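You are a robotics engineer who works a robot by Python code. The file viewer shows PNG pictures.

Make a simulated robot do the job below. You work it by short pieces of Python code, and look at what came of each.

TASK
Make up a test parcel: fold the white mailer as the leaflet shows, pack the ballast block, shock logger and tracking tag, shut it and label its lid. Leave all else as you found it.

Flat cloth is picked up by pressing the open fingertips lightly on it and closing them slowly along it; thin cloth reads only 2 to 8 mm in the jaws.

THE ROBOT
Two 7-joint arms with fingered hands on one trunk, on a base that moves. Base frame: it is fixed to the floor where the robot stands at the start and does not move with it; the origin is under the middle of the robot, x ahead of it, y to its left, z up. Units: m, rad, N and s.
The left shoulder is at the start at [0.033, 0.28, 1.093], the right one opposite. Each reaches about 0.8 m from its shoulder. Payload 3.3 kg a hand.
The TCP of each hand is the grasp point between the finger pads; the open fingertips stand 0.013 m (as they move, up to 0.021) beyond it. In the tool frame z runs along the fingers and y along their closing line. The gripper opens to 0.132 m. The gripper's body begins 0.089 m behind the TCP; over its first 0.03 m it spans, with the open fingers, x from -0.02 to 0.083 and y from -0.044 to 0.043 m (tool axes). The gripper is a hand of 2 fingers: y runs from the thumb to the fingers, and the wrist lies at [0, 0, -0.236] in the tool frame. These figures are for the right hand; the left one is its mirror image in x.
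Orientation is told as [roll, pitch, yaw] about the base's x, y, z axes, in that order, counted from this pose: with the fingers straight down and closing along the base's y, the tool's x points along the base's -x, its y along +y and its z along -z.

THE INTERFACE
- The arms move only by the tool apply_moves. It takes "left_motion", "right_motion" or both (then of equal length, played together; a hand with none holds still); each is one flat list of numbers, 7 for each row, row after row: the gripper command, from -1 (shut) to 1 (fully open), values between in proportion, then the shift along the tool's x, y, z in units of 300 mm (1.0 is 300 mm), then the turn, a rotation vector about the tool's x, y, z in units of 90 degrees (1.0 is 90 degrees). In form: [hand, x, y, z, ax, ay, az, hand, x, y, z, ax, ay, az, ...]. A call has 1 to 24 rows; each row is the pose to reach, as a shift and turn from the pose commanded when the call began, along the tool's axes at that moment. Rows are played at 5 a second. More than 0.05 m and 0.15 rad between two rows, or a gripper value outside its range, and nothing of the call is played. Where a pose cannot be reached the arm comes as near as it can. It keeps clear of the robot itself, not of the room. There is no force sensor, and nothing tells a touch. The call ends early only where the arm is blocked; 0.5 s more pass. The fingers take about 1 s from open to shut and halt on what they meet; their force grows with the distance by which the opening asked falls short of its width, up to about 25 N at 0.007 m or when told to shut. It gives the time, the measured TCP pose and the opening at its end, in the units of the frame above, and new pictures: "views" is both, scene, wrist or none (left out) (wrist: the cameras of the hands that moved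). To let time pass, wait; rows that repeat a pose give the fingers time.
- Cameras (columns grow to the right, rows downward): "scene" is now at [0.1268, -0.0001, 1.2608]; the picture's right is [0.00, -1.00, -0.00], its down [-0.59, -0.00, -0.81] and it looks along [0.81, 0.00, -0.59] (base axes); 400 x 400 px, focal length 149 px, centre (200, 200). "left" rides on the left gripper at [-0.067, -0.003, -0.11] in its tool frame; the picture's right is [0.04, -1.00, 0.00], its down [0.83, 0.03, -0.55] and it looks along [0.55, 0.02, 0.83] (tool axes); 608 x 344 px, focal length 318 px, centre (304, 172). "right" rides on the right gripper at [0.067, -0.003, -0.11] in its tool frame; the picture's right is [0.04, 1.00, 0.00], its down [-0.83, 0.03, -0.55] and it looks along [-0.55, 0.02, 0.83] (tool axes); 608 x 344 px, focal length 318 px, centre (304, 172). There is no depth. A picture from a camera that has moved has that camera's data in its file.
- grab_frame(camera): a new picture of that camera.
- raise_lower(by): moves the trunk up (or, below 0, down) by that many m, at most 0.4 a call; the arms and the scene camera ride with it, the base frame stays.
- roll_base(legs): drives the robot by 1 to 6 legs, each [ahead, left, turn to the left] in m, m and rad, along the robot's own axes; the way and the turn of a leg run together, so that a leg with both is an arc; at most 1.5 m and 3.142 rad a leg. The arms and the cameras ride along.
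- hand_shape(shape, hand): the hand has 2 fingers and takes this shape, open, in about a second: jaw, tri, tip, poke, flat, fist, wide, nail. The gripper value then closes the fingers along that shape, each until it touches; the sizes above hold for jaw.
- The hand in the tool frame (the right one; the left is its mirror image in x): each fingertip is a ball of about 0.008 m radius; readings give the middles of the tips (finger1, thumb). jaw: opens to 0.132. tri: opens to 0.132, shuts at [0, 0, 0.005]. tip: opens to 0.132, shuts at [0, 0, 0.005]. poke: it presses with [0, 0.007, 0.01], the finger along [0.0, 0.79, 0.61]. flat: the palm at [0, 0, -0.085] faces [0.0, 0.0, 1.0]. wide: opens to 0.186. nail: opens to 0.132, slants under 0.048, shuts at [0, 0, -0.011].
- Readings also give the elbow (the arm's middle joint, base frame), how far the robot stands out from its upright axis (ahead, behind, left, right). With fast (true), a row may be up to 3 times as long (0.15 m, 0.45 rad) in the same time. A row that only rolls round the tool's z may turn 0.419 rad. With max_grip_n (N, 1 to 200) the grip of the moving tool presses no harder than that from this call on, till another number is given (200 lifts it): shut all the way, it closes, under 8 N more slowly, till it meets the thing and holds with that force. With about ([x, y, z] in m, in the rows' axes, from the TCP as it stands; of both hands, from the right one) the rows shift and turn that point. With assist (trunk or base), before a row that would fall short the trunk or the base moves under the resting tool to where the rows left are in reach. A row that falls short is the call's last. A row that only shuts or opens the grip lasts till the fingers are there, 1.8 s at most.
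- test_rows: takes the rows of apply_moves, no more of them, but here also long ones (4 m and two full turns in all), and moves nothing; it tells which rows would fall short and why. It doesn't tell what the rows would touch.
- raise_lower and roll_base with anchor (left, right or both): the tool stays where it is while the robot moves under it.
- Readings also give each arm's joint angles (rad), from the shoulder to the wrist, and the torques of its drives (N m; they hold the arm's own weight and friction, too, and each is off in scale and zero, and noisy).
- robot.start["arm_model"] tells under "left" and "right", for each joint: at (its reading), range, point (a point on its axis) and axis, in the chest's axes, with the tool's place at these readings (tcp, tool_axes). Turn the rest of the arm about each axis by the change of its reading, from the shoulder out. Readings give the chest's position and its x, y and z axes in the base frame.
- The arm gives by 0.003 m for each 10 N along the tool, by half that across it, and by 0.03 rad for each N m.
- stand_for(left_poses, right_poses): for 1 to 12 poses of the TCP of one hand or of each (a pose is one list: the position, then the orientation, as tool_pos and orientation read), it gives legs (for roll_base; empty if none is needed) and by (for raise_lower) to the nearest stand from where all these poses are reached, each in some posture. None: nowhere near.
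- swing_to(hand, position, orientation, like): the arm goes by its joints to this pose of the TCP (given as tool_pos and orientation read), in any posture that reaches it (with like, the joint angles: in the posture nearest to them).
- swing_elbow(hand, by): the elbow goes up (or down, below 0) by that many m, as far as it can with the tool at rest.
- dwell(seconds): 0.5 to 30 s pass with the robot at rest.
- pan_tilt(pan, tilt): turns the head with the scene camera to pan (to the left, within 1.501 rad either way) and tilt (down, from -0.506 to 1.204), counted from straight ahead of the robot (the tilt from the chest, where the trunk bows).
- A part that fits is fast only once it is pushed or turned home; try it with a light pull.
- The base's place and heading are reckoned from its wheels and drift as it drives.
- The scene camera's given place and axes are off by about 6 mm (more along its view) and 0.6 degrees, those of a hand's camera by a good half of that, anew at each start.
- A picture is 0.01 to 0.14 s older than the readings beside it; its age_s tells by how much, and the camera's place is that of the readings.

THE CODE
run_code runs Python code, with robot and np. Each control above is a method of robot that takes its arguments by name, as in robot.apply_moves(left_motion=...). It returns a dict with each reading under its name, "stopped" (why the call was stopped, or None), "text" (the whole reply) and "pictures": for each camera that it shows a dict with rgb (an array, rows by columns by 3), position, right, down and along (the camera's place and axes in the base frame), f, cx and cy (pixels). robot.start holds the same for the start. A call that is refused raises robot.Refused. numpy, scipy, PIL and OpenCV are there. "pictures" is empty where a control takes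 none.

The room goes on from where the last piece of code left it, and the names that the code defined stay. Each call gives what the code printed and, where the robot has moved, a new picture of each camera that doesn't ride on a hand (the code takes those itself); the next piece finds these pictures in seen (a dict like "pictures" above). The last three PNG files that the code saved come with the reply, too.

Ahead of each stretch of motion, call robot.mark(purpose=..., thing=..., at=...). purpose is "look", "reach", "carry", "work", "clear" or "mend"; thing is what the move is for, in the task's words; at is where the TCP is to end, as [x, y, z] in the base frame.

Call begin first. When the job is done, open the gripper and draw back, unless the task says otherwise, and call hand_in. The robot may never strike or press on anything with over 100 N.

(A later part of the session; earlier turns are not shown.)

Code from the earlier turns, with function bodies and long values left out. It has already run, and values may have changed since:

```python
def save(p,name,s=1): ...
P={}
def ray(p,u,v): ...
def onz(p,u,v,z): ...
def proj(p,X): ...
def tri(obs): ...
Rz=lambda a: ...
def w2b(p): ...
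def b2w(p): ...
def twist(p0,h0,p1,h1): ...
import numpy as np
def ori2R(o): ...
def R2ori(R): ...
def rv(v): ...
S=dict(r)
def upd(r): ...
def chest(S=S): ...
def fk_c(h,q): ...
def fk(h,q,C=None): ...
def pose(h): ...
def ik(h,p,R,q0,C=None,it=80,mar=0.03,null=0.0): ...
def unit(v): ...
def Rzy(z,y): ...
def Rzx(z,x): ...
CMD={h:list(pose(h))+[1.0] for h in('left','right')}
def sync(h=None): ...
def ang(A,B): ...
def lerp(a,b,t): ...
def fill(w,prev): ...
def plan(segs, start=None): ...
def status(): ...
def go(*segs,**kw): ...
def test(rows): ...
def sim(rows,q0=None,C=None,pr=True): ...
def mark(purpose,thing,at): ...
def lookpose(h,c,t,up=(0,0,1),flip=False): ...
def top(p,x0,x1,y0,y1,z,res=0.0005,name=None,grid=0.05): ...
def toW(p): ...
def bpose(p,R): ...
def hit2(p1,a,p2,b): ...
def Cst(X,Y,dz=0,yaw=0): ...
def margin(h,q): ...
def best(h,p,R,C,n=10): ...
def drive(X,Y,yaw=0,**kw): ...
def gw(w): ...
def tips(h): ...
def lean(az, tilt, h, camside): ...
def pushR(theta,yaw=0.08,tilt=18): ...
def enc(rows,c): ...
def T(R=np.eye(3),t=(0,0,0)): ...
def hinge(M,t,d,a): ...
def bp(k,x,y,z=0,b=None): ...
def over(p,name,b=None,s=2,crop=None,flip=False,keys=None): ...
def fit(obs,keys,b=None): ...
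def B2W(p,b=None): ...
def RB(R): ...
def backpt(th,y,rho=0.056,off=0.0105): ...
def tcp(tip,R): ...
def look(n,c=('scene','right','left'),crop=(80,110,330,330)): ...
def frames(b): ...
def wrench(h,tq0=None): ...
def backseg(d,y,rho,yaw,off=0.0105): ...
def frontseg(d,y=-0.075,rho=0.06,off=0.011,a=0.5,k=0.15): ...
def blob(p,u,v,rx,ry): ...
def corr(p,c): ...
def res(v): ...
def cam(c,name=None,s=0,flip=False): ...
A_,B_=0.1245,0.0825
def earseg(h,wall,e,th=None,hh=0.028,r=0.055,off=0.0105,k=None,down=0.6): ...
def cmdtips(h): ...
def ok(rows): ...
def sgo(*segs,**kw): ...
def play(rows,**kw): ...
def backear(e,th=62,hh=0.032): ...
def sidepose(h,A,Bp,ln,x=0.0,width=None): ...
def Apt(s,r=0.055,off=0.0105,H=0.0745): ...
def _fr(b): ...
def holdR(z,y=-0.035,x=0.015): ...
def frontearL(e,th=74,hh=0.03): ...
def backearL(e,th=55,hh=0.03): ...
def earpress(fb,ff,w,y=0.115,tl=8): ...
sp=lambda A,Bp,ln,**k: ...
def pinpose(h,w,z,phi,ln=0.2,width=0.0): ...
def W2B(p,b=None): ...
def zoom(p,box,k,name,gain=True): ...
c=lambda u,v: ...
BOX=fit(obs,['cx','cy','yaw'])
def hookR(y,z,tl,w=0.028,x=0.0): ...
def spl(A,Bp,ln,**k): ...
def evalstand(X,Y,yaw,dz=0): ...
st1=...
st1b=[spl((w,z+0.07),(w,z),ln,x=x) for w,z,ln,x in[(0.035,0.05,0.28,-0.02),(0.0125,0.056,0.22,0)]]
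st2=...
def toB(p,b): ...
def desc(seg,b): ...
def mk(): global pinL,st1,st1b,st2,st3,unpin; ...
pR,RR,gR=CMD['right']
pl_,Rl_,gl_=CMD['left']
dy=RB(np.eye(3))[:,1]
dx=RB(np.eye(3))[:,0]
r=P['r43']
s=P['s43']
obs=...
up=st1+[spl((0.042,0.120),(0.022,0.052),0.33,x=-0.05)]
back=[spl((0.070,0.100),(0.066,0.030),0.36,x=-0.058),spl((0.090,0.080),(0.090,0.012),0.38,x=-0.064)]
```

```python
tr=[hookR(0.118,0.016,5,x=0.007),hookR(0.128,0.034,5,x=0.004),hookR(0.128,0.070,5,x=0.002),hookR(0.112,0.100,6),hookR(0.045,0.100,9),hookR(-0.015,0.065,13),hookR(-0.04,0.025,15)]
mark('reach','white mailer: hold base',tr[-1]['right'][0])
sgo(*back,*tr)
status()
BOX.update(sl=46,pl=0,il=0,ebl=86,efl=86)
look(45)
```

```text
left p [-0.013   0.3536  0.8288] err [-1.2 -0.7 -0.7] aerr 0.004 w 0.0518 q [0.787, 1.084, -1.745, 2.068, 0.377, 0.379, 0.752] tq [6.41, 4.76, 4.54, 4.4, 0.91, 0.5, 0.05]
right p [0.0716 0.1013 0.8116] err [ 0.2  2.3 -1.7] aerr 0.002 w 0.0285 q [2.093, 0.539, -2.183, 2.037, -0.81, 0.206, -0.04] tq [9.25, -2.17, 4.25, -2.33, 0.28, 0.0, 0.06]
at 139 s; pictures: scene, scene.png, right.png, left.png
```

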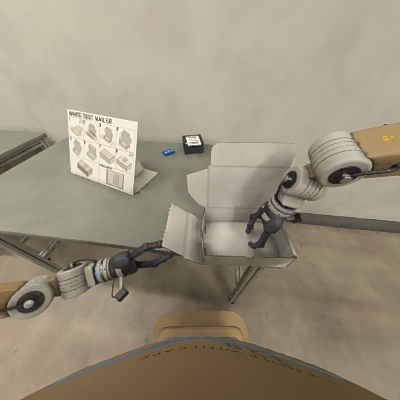

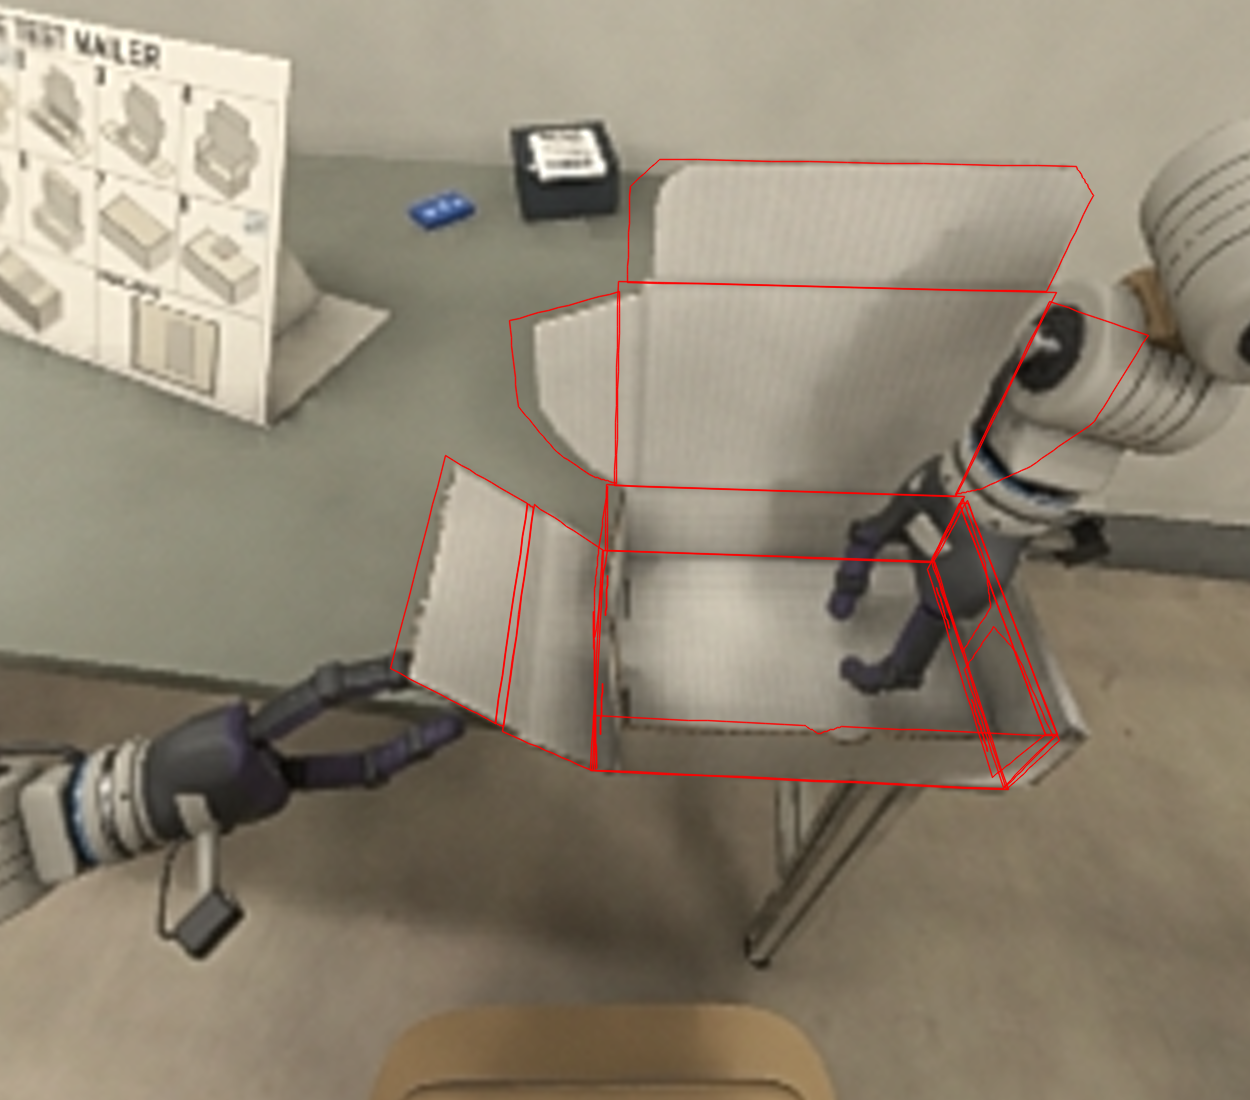

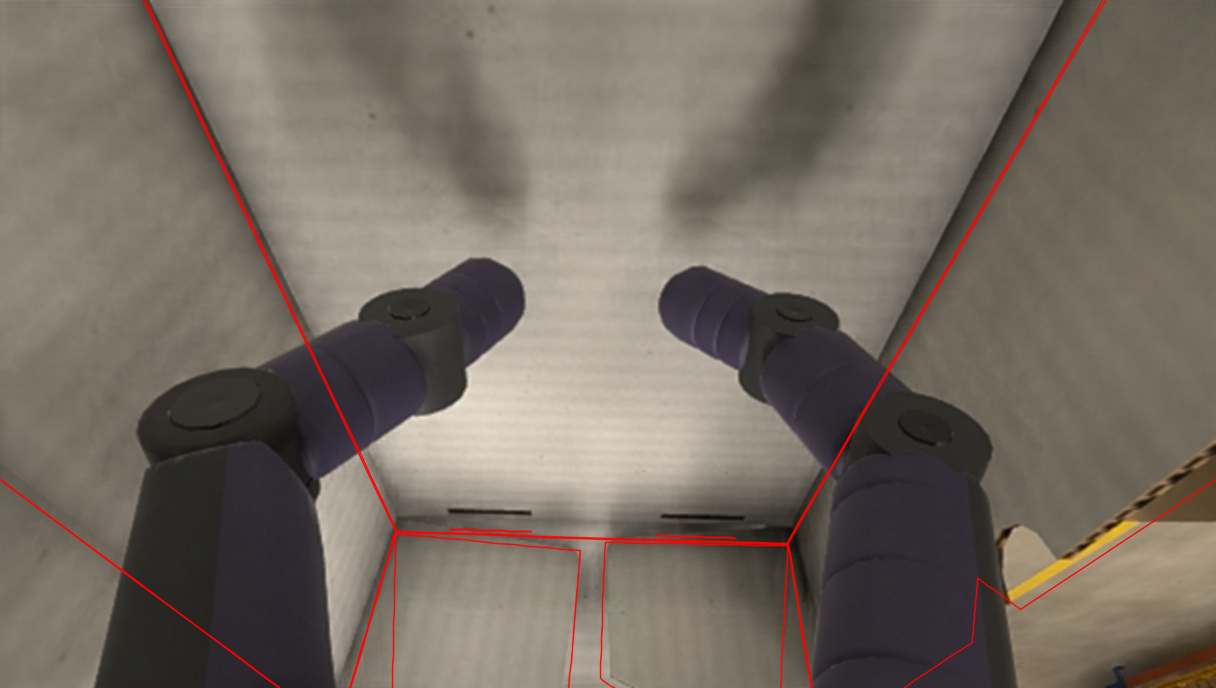

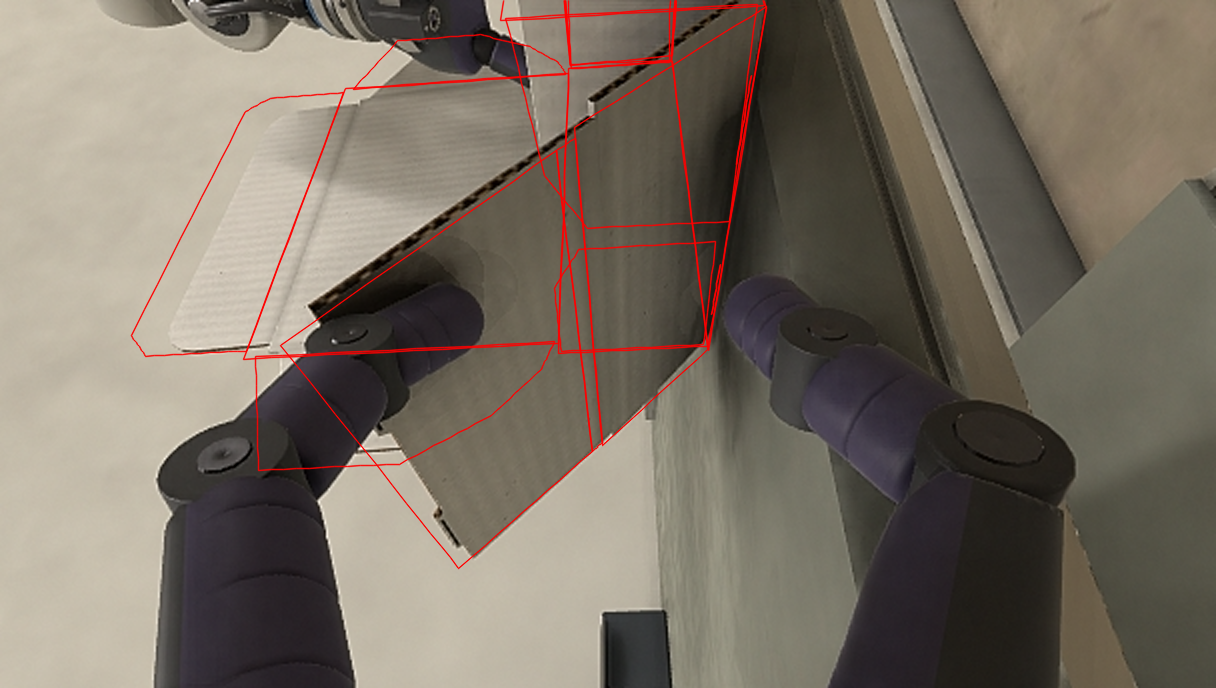

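```python
r=P['r45'];s=P['s45'];l=P['l45']
obs=[(r,2,'base',0.0435,0.1197,(489,512)),(r,2,'base',-0.0435,0.1197,(703,517)),
     (s,5,'base',-0.083,-0.1255,(1031+400,782+550)),(s,5,'lid',0.162,0.117,(643+400,290+550)),
     (l,2,'il',-0.076,0.072,(308,305)),(l,2,'il',0.076,0.072,(472,555)),(l,2,'sl',-0.083,0.072,(589,100))]
BOX.update(fit(obs,['cx','cy','yaw','sl','b']))
print(desc(dict(right=CMD['right'],left=CMD['left']),BOX))
over(r,'right.png');over(l,'left.png');over(s,'scene.png',s=5,crop=(80,110,330,330))
mk()
rows=plan(st1[2:]+st1b+st2+st3);Q=sim(rows)['left']
print(np.round([margin('left',q) for q in Q],2));print(ok(rows))
```

```text
{'cx': 0.0708, 'cy': 0.1289, 'yaw': 0.0825, 'sl': 43.356, 'b': 89.7519} res [-1.   2.8 -0.4  2.9 -0.7  0.6 -1.3  0.   2.   0.7 -0.2 -1.2 -2.3 -2. ]
L x-0.062 A(0.102,0.080) B(0.102,0.012) w0.052 ln0.36 | R [-0.002  -0.0286  0.025 ] z[ 0.004   0.2588 -0.9659] w0.028 {}
left maxerr 0.0001 at 28/29 qend [ 1.94 -0.26 -1.88  1.46 -1.23  0.19  1.7 ]
[0.41 0.4  0.45 0.51 0.62 0.56 0.51 0.48 0.46 0.45 0.45 0.48 0.53 0.59 0.52 0.44 0.38 0.29 0.2  0.06 0.14 0.3  0.42 0.54 0.6  0.54 0.42 0.3  0.14]
left hand would fall short: row 17 (row 17: the arm would meet the robot's body; short by 0.006 m and 0.07 rad; another posture of the arm reaches the last pose; with assist the robot looks for a place from which the rows are in reach)
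left fingertips at the last pose, as now bent (base frame): [[0.524, 0.543, 0.809], [0.576, 0.586, 0.809]]
False
at 139 s; pictures: scene, right.png, left.png, scene.png
```

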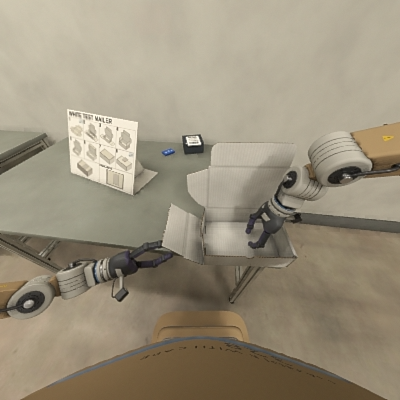

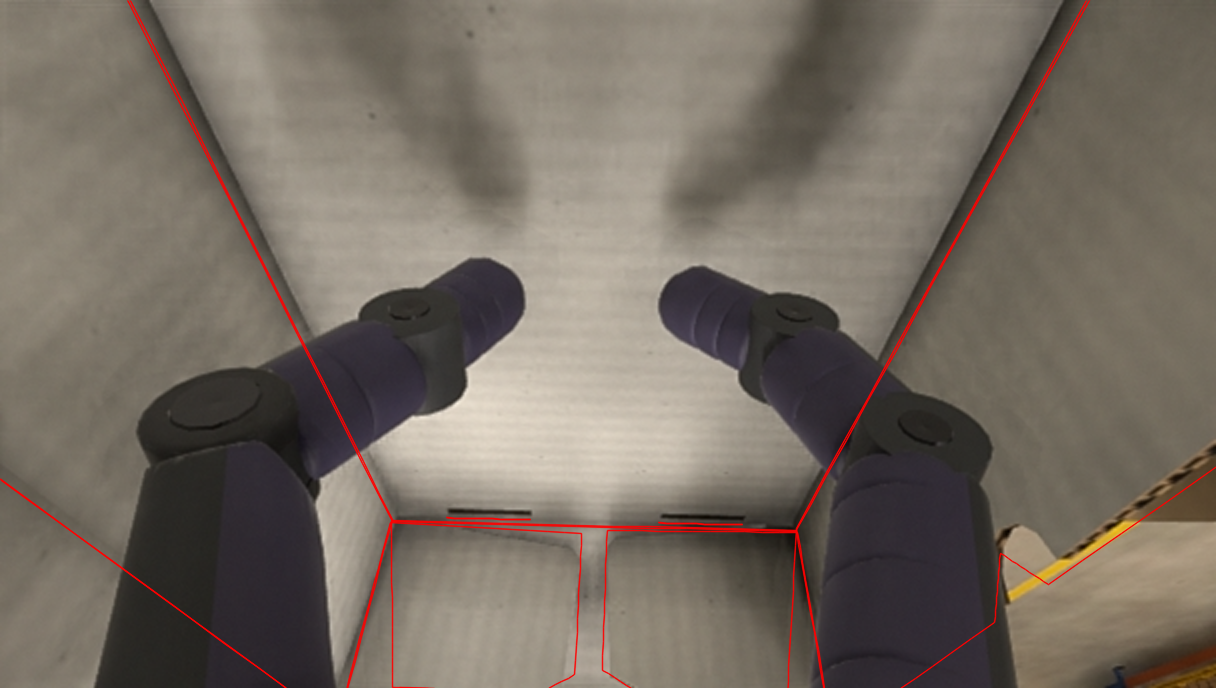

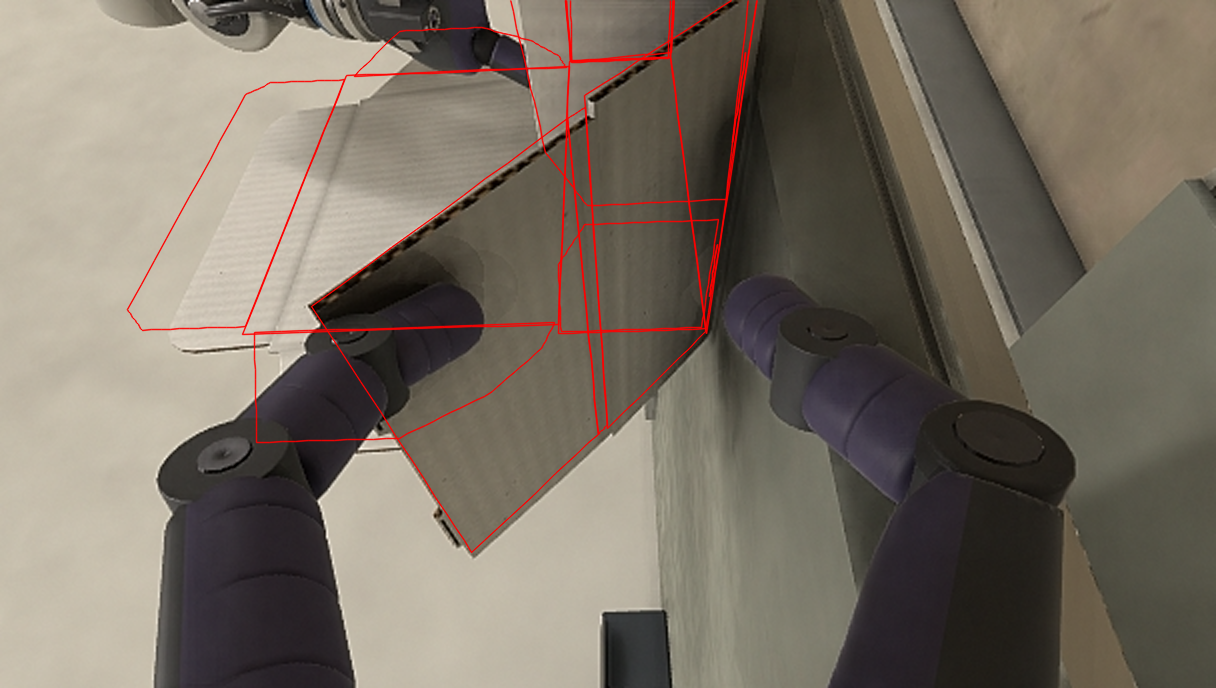

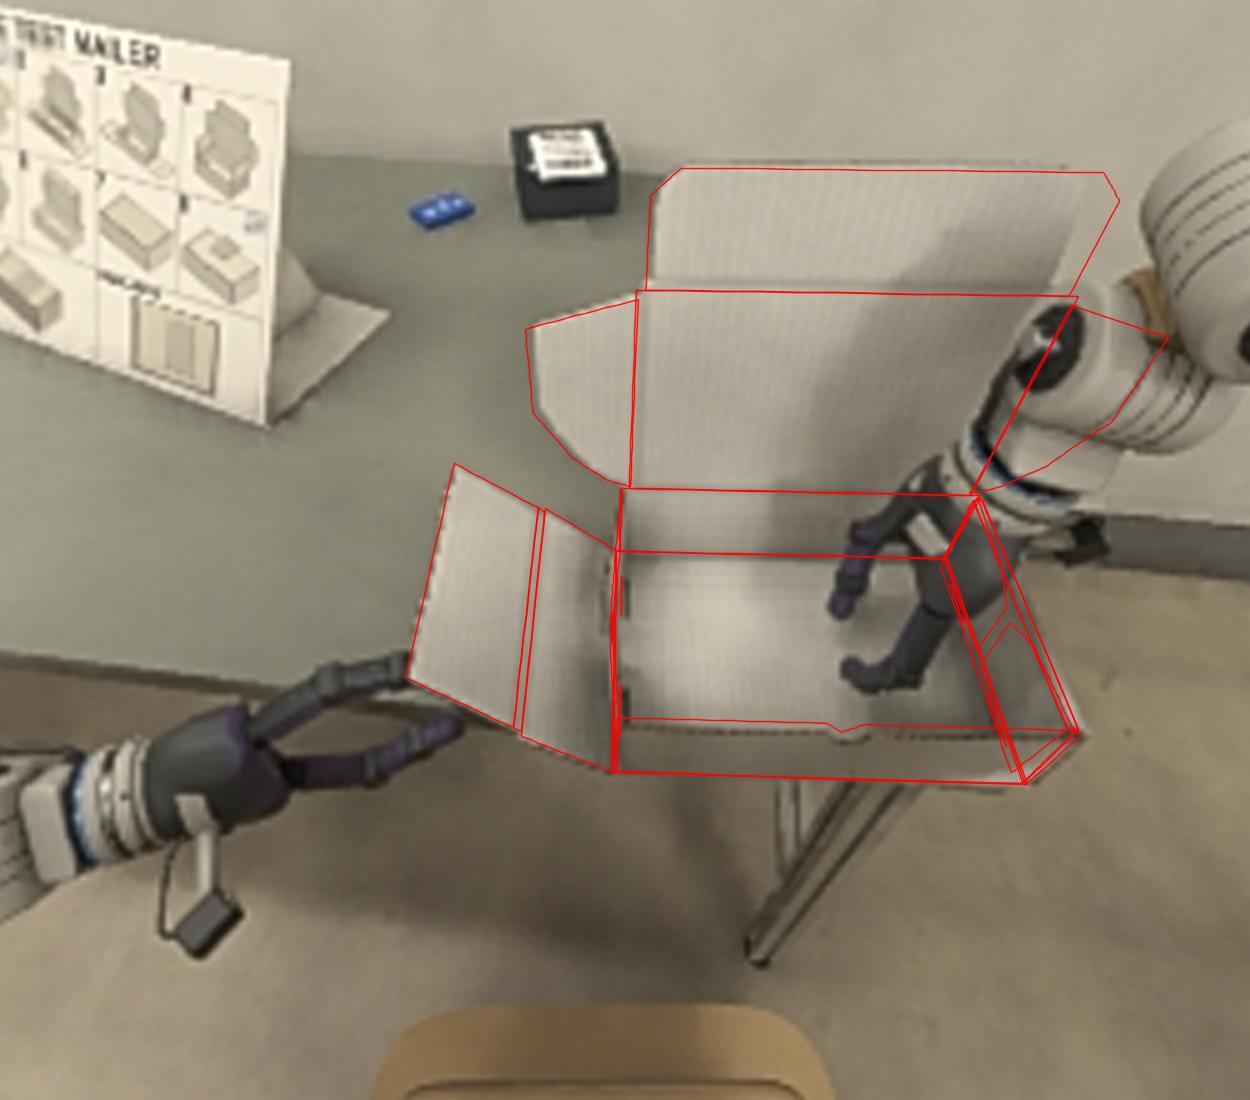

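```python
BOX.update(cy=0.1275,cx=0.0715,b=88.5)
def mk2(l2):
    st2=[spl(a,b_,l) for a,b_,l in [((-0.011,0.130),(0.012,0.056),0.2),((-0.032,0.122),(0.012,0.056),0.2),((-0.048,0.106),(0.012,0.055),l2),((-0.056,0.087),(0.012,0.052),l2),((-0.057,0.066),(0.012,0.047),l2),((-0.049,0.046),(0.012,0.040),l2),((-0.037,0.032),(0.012,0.034),l2)]]
    st3=[pinpose('left',-0.003,0.029,0,l2),pinpose('left',-0.003,0.030,0.56,l2),pinpose('left',-0.003,0.025,0,l2)]
    return st2,st3
mk()
for y,tl in[(-0.04,15),(-0.055,20),(-0.05,28)]:
  for l2 in(0.05,0.15,0.28):
    a,b_=mk2(l2)
    rows=plan([hookR(y,0.004,tl)]+st1[2:]+st1b+a+b_[:1]);print(y,tl,l2,end=' ');print(ok(rows))
```

```text
-0.04 15 0.05 left hand would fall short: row 22 (row 22: the arm would meet the robot's body; short by 0.008 m and 0.105 rad; another posture of the arm reaches the last pose; with assist the robot looks for a place from which the rows are in reach)
left fingertips at the last pose, as now bent (base frame): [[0.523, 0.542, 0.813], [0.576, 0.585, 0.813]]
right fingertips at the last pose, as now bent (base frame): [[0.412, 0.476, 0.787], [0.439, 0.442, 0.788]]
False
-0.04 15 0.15 left hand would fall short: row 22 (row 22: the arm would meet the robot's body; short by 0.006 m and 0.07 rad; another posture of the arm reaches the last pose; with assist the robot looks for a place from which the rows are in reach)
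left fingertips at the last pose, as now bent (base frame): [[0.523, 0.542, 0.813], [0.576, 0.585, 0.813]]
right fingertips at the last pose, as now bent (base frame): [[0.412, 0.476, 0.787], [0.439, 0.442, 0.788]]
False
-0.04 15 0.28 left hand would fall short: row 22 (row 22: the arm would meet the robot's body; short by 0.007 m and 0.087 rad; another posture of the arm reaches the last pose; with assist the robot looks for a place from which the rows are in reach)
left fingertips at the last pose, as now bent (base frame): [[0.523, 0.542, 0.813], [0.576, 0.585, 0.813]]
right fingertips at the last pose, as now bent (base frame): [[0.412, 0.476, 0.787], [0.439, 0.442, 0.788]]
False
-0.055 20 0.05 left hand would fall short: row 22 (row 22: the arm would meet the robot's body; short by 0.008 m and 0.105 rad; another posture of the arm reaches the last pose; with assist the robot looks for a place from which the rows are in reach)
left fingertips at the last pose, as now bent (base frame): [[0.523, 0.542, 0.813], [0.576, 0.585, 0.813]]
right fingertips at the last pose, as now bent (base frame): [[0.4, 0.467, 0.787], [0.428, 0.432, 0.788]]
False
-0.055 20 0.15 left hand would fall short: row 22 (row 22: the arm would meet the robot's body; short by 0.006 m and 0.07 rad; another posture of the arm reaches the last pose; with assist the robot looks for a place from which the rows are in reach)
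left fingertips at the last pose, as now bent (base frame): [[0.523, 0.542, 0.813], [0.576, 0.585, 0.813]]
right fingertips at the last pose, as now bent (base frame): [[0.4, 0.467, 0.787], [0.428, 0.432, 0.788]]
False
-0.055 20 0.28 left hand would fall short: row 22 (row 22: the arm would meet the robot's body; short by 0.007 m and 0.087 rad; another posture of the arm reaches the last pose; with assist the robot looks for a place from which the rows are in reach)
left fingertips at the last pose, as now bent (base frame): [[0.523, 0.542, 0.813], [0.576, 0.585, 0.813]]
right fingertips at the last pose, as now bent (base frame): [[0.4, 0.467, 0.787], [0.428, 0.432, 0.788]]
False
-0.05 28 0.05 left hand would fall short: row 23 (row 23: the arm would meet the robot's body; short by 0.008 m and 0.105 rad; another posture of the arm reaches the last pose; with assist the robot looks for a place from which the rows are in reach)
left fingertips at the last pose, as now bent (base frame): [[0.523, 0.542, 0.813], [0.576, 0.585, 0.813]]
right fingertips at the last pose, as now bent (base frame): [[0.404, 0.47, 0.787], [0.431, 0.436, 0.788]]
False
-0.05 28 0.15 left hand would fall short: row 23 (row 23: the arm would meet the robot's body; short by 0.006 m and 0.07 rad; another posture of the arm reaches the last pose; with assist the robot looks for a place from which the rows are in reach)
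left fingertips at the last pose, as now bent (base frame): [[0.523, 0.542, 0.813], [0.576, 0.585, 0.813]]
right fingertips at the last pose, as now bent (base frame): [[0.404, 0.47, 0.787], [0.431, 0.436, 0.788]]
False
-0.05 28 0.28 left hand would fall short: row 23 (row 23: the arm would meet the robot's body; short by 0.007 m and 0.087 rad; another posture of the arm reaches the last pose; with assist the robot looks for a place from which the rows are in reach)
left fingertips at the last pose, as now bent (base frame): [[0.523, 0.542, 0.813], [0.576, 0.585, 0.813]]
right fingertips at the last pose, as now bent (base frame): [[0.404, 0.47, 0.787], [0.431, 0.436, 0.788]]
False
at 139 s; pictures: scene
```

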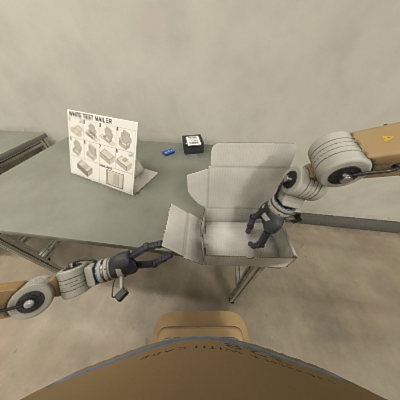

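```python
l2=0.15
st2=[spl(a,b_,l) for a,b_,l in [((-0.011,0.130),(0.012,0.056),0.2),((-0.032,0.122),(0.012,0.056),0.2),((-0.048,0.106),(0.012,0.054),l2),((-0.056,0.087),(0.012,0.049),l2),((-0.057,0.066),(0.012,0.041),l2),((-0.049,0.048),(0.012,0.031),l2),((-0.037,0.038),(0.012,0.024),l2)]]
for ph in(0.2,0.12,0.05):
    st3=[pinpose('left',-0.003,0.030,0.56,l2),pinpose('left',-0.003,0.029,ph,l2),pinpose('left',-0.003,0.024,ph,l2)]
    rows=plan([hookR(-0.04,0.004,15)]+st1[2:]+st1b+st2+st3);print(ph,ok(rows))
```

```text
0.2 True
0.12 True
0.05 True
at 139 s; pictures: scene
```

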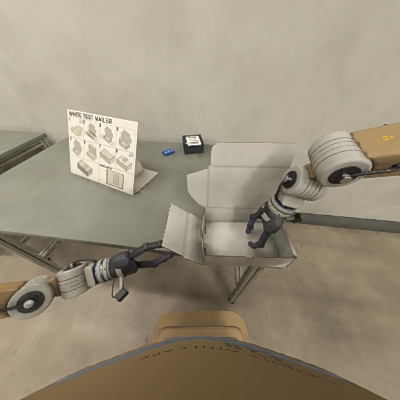

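```python
mark('work','white mailer: roll in left side wall',st2[1]['left'][0])
sgo(dict(hookR(-0.04,0.004,15),n=2),*st1[2:],*st1b,*st2[:2])
status()
BOX.update(sl=90,pl=25,il=25,ebl=90,efl=90)
look(46)
```

```text
left p [0.0584 0.2465 0.8759] err [-2.3  0.9  0.7] aerr 0.007 w 0.0647 q [1.548, 0.627, -1.676, 2.101, -0.463, -0.166, 1.372] tq [11.3, -0.07, 6.32, 1.55, 0.99, 0.2, 0.04]
right p [0.0753 0.0903 0.7979] err [0.4 4.  5.6] aerr 0.004 w 0.0279 q [2.068, 0.571, -2.206, 2.021, -0.798, 0.197, -0.11] tq [5.88, -1.95, -0.17, -2.07, -0.87, -0.79, 0.04]
at 142 s; pictures: scene, scene.png, right.png, left.png
```

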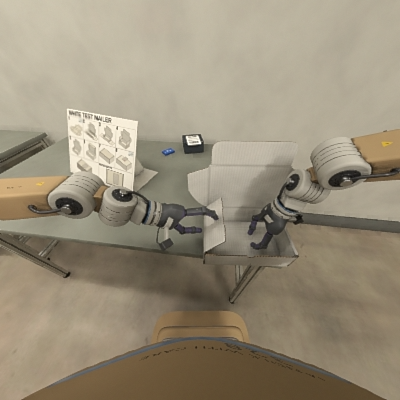

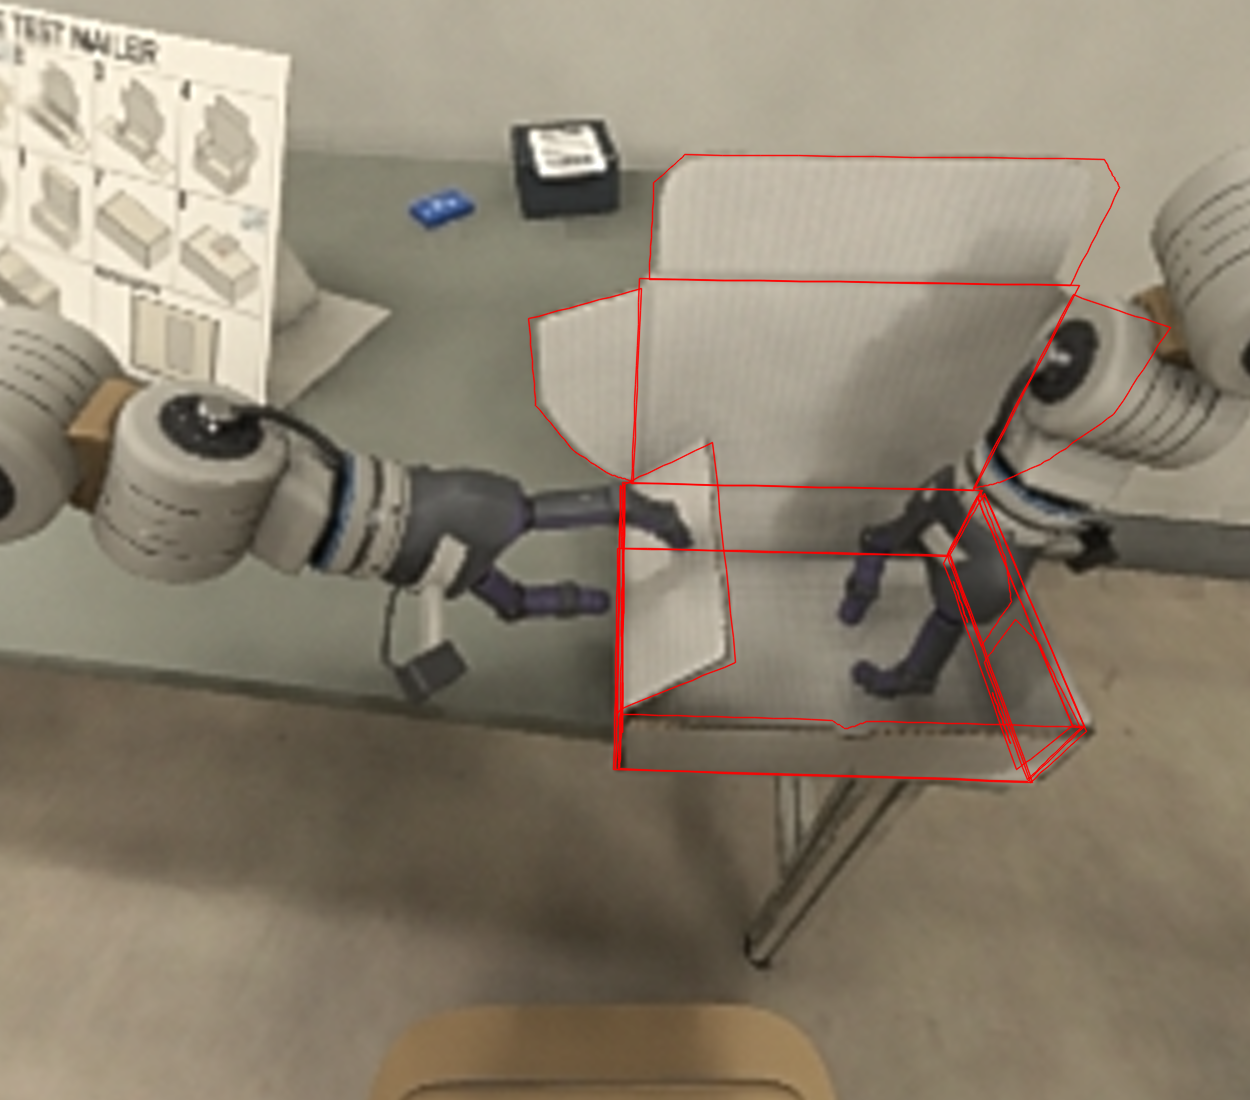

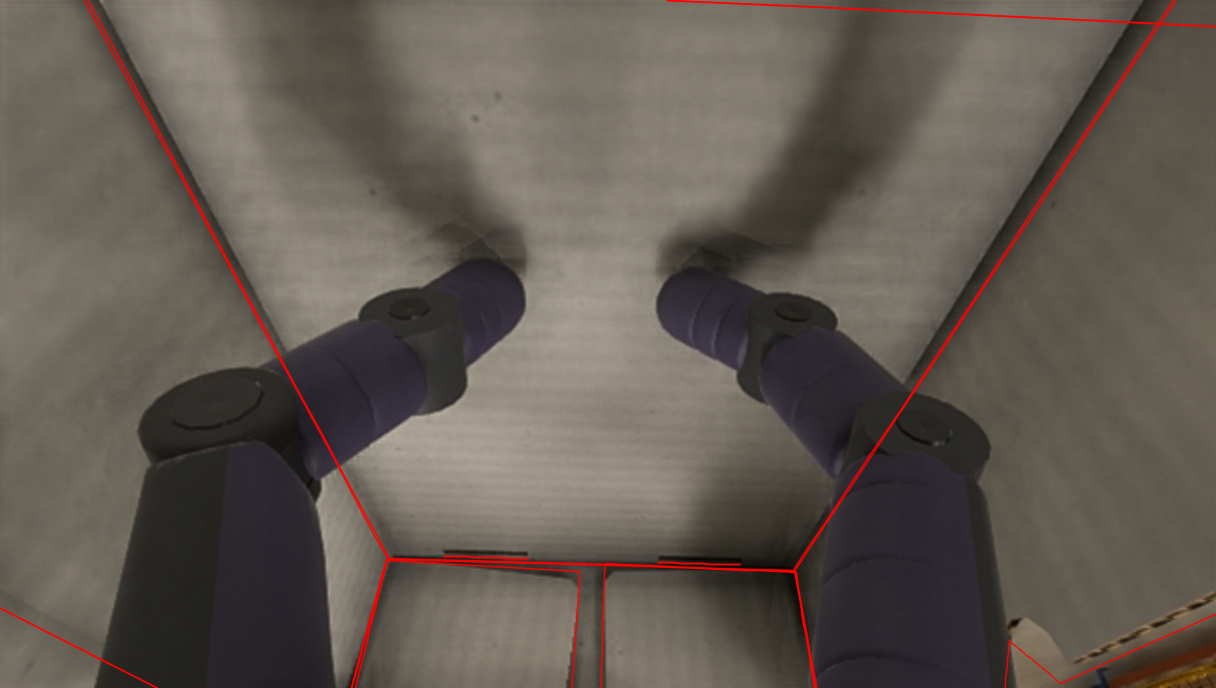

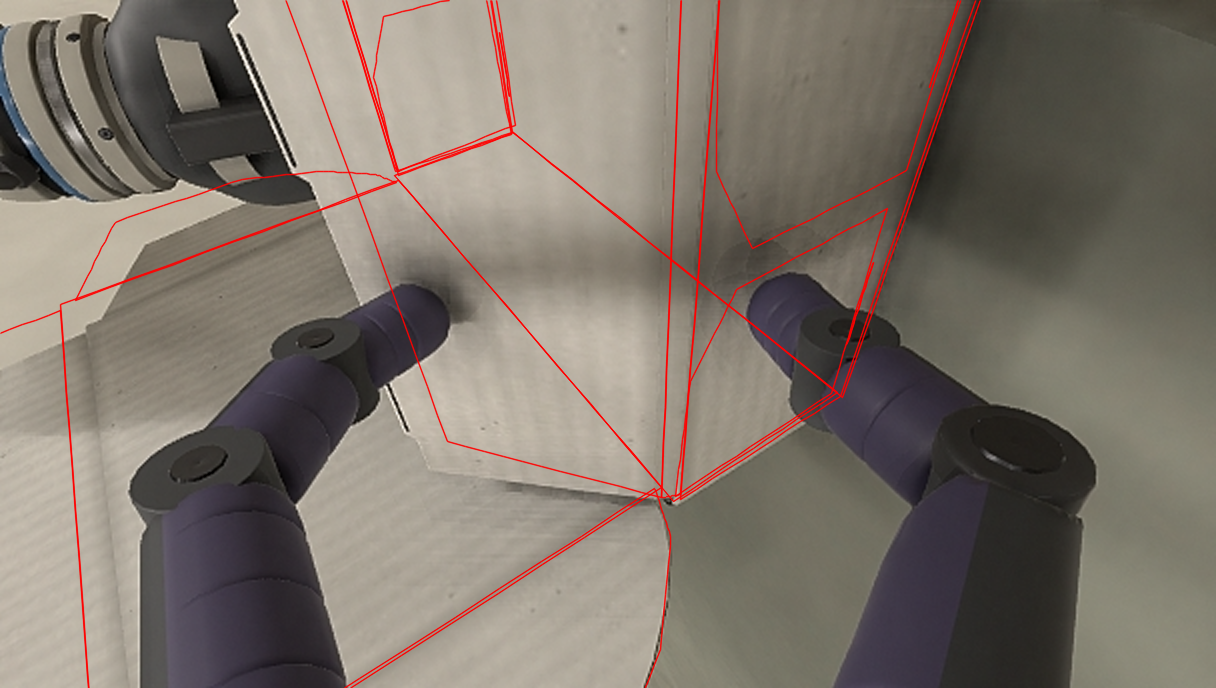

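```python
mark('work','white mailer: roll in left side wall',st2[-1]['left'][0])
sgo(*st2[2:])
status()
BOX.update(sl=90,pl=76,il=76)
look(47)
```

```text
left p [0.06   0.2389 0.8208] err [-1.5 -1.5  1.5] aerr 0.004 w 0.0469 q [1.89, 0.002, -1.796, 1.731, -1.054, 0.024, 1.74] tq [12.21, 2.22, 4.55, -0.29, -0.91, 0.02, 0.07]
right p [0.0756 0.0901 0.7981] err [0.7 3.7 5.8] aerr 0.008 w 0.0269 q [2.068, 0.571, -2.204, 2.021, -0.798, 0.197, -0.108] tq [5.78, -1.64, -0.87, -1.86, -1.37, -0.65, 0.01]
at 146 s; pictures: scene, scene.png, right.png, left.png
```

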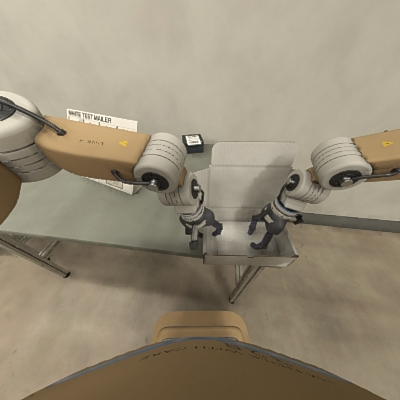

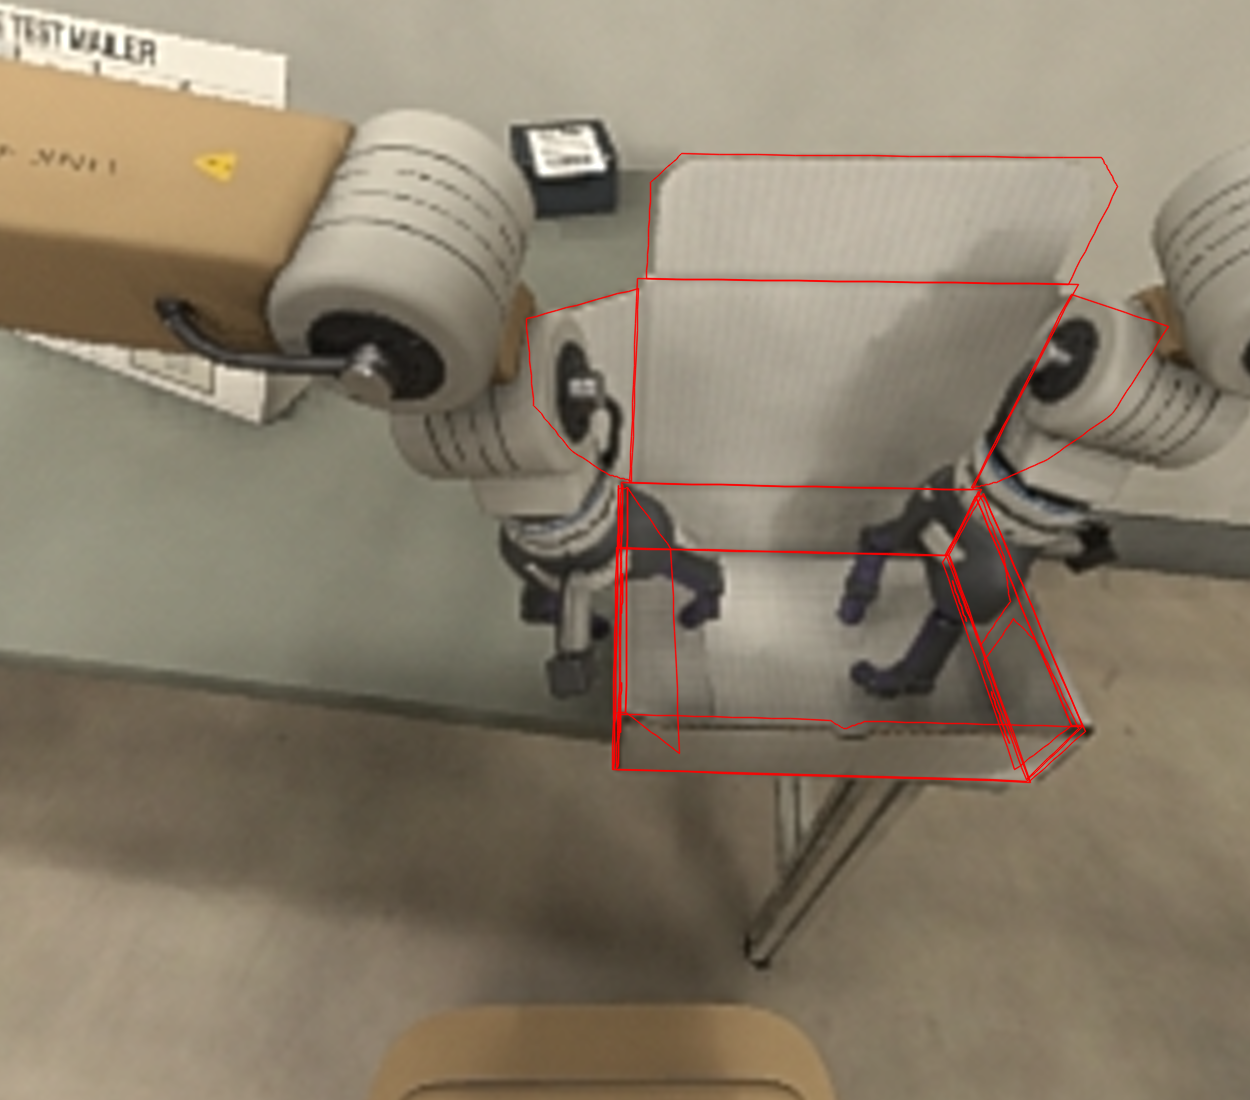

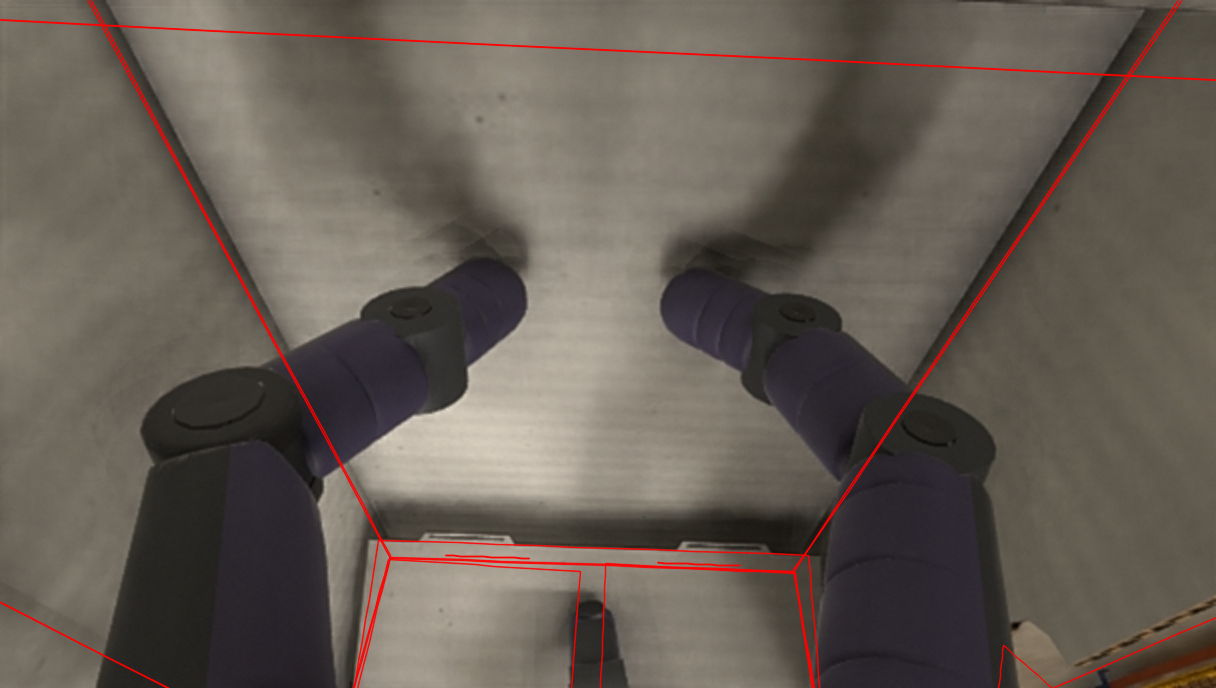

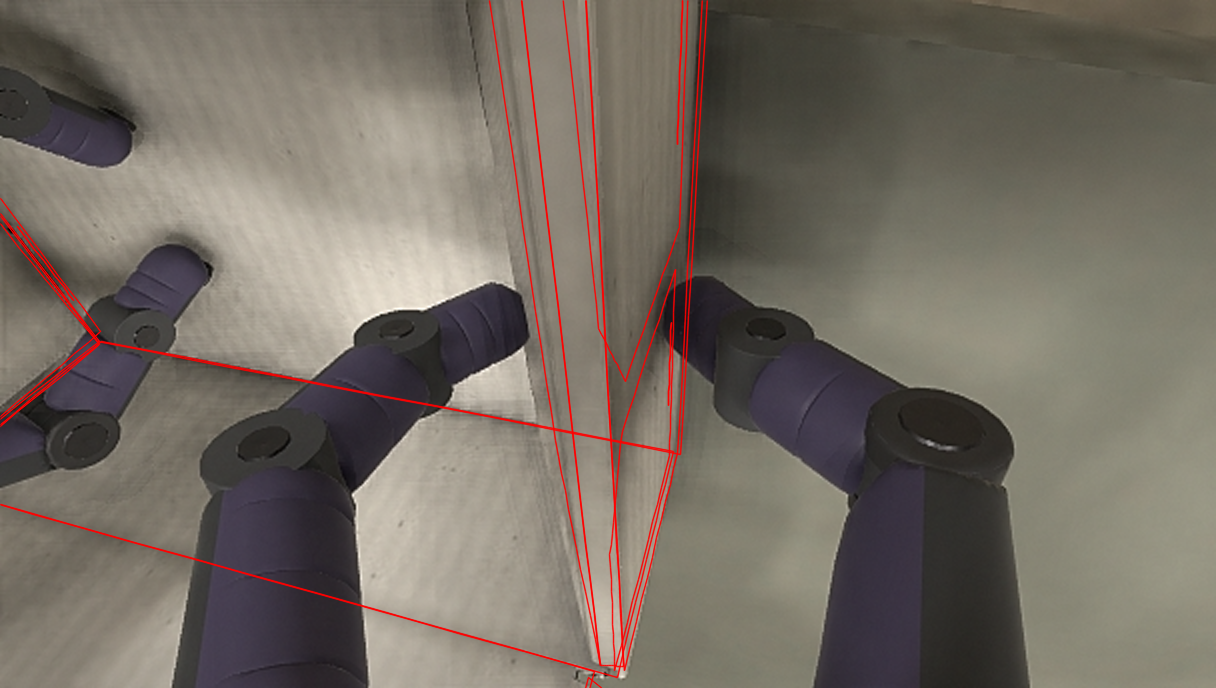

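```python
print(desc(dict(left=CMD['left']),BOX));print([W2B(t)-[0,A_,0] for t in tips('left')])
print(S['text'] if 'text' in S else '')
l=P['l47'];r=P['r47']
zoom(l,(220,0,380,344),4,'z1.png');zoom(r,(160,230,440,344),4,'z2.png');zoom(P['s47'],(185,195,245,270),14,'z3.png')
```

```text
L x-0.000 A(-0.037,0.038) B(0.012,0.024) w0.035 ln0.15 {}
[array([-0.0017, -0.0461,  0.0419]), array([-0.0015,  0.0127,  0.0262])]
time: 10.7
left_tool_pos: [0.6667, 0.7484, 0.916]
left_orientation: [0.001, 0.003, -0.965]
left_width: 0.1321
left_shape: jaw
left_fingertips: [[-0.0012, 0.0738, 0.0044], [-0.0003, -0.0752, 0.0052]]
left_joint angles: [2.112, 0.22, -1.607, 1.941, -1.461, 0.457, -1.403]
left_joint torques: [11.2, 2.24, 5.34, -1.0, -0.15, -0.12, -0.02]
left_elbow: [0.8156, 0.8963, 1.2235]
right_tool_pos: [0.432, 0.6736, 0.988]
right_orientation: [0.0, 0.002, -0.966]
right_width: 0.1321
right_shape: jaw
right_fingertips: [[-0.0003, 0.0733, 0.0043], [-0.0003, -0.0736, 0.0048]]
right_joint angles: [2.311, 0.288, -1.401, 2.169, -1.457, 0.731, 1.981]
right_joint torques: [7.28, -0.77, 2.99, -4.13, 0.06, -0.08, 0.02]
right_elbow: [0.2564, 0.5505, 1.2761]
trunk travel left (down, up): [-0.375, 0.386]
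robot x, y, heading: [0.3861, 0.9545, -0.965]
stands out: [0.42, 0.307, 0.368, 0.4]
chest position: [0.3985, 0.9407, 1.0934]
chest axes: [[0.5681, -0.8202, -0.067], [0.8221, 0.5693, 0.0008], [0.0375, -0.0555, 0.9978]]
head pan, tilt: [-0.002, 0.801]
at 146 s; pictures: z1.png, z2.png, z3.png
```

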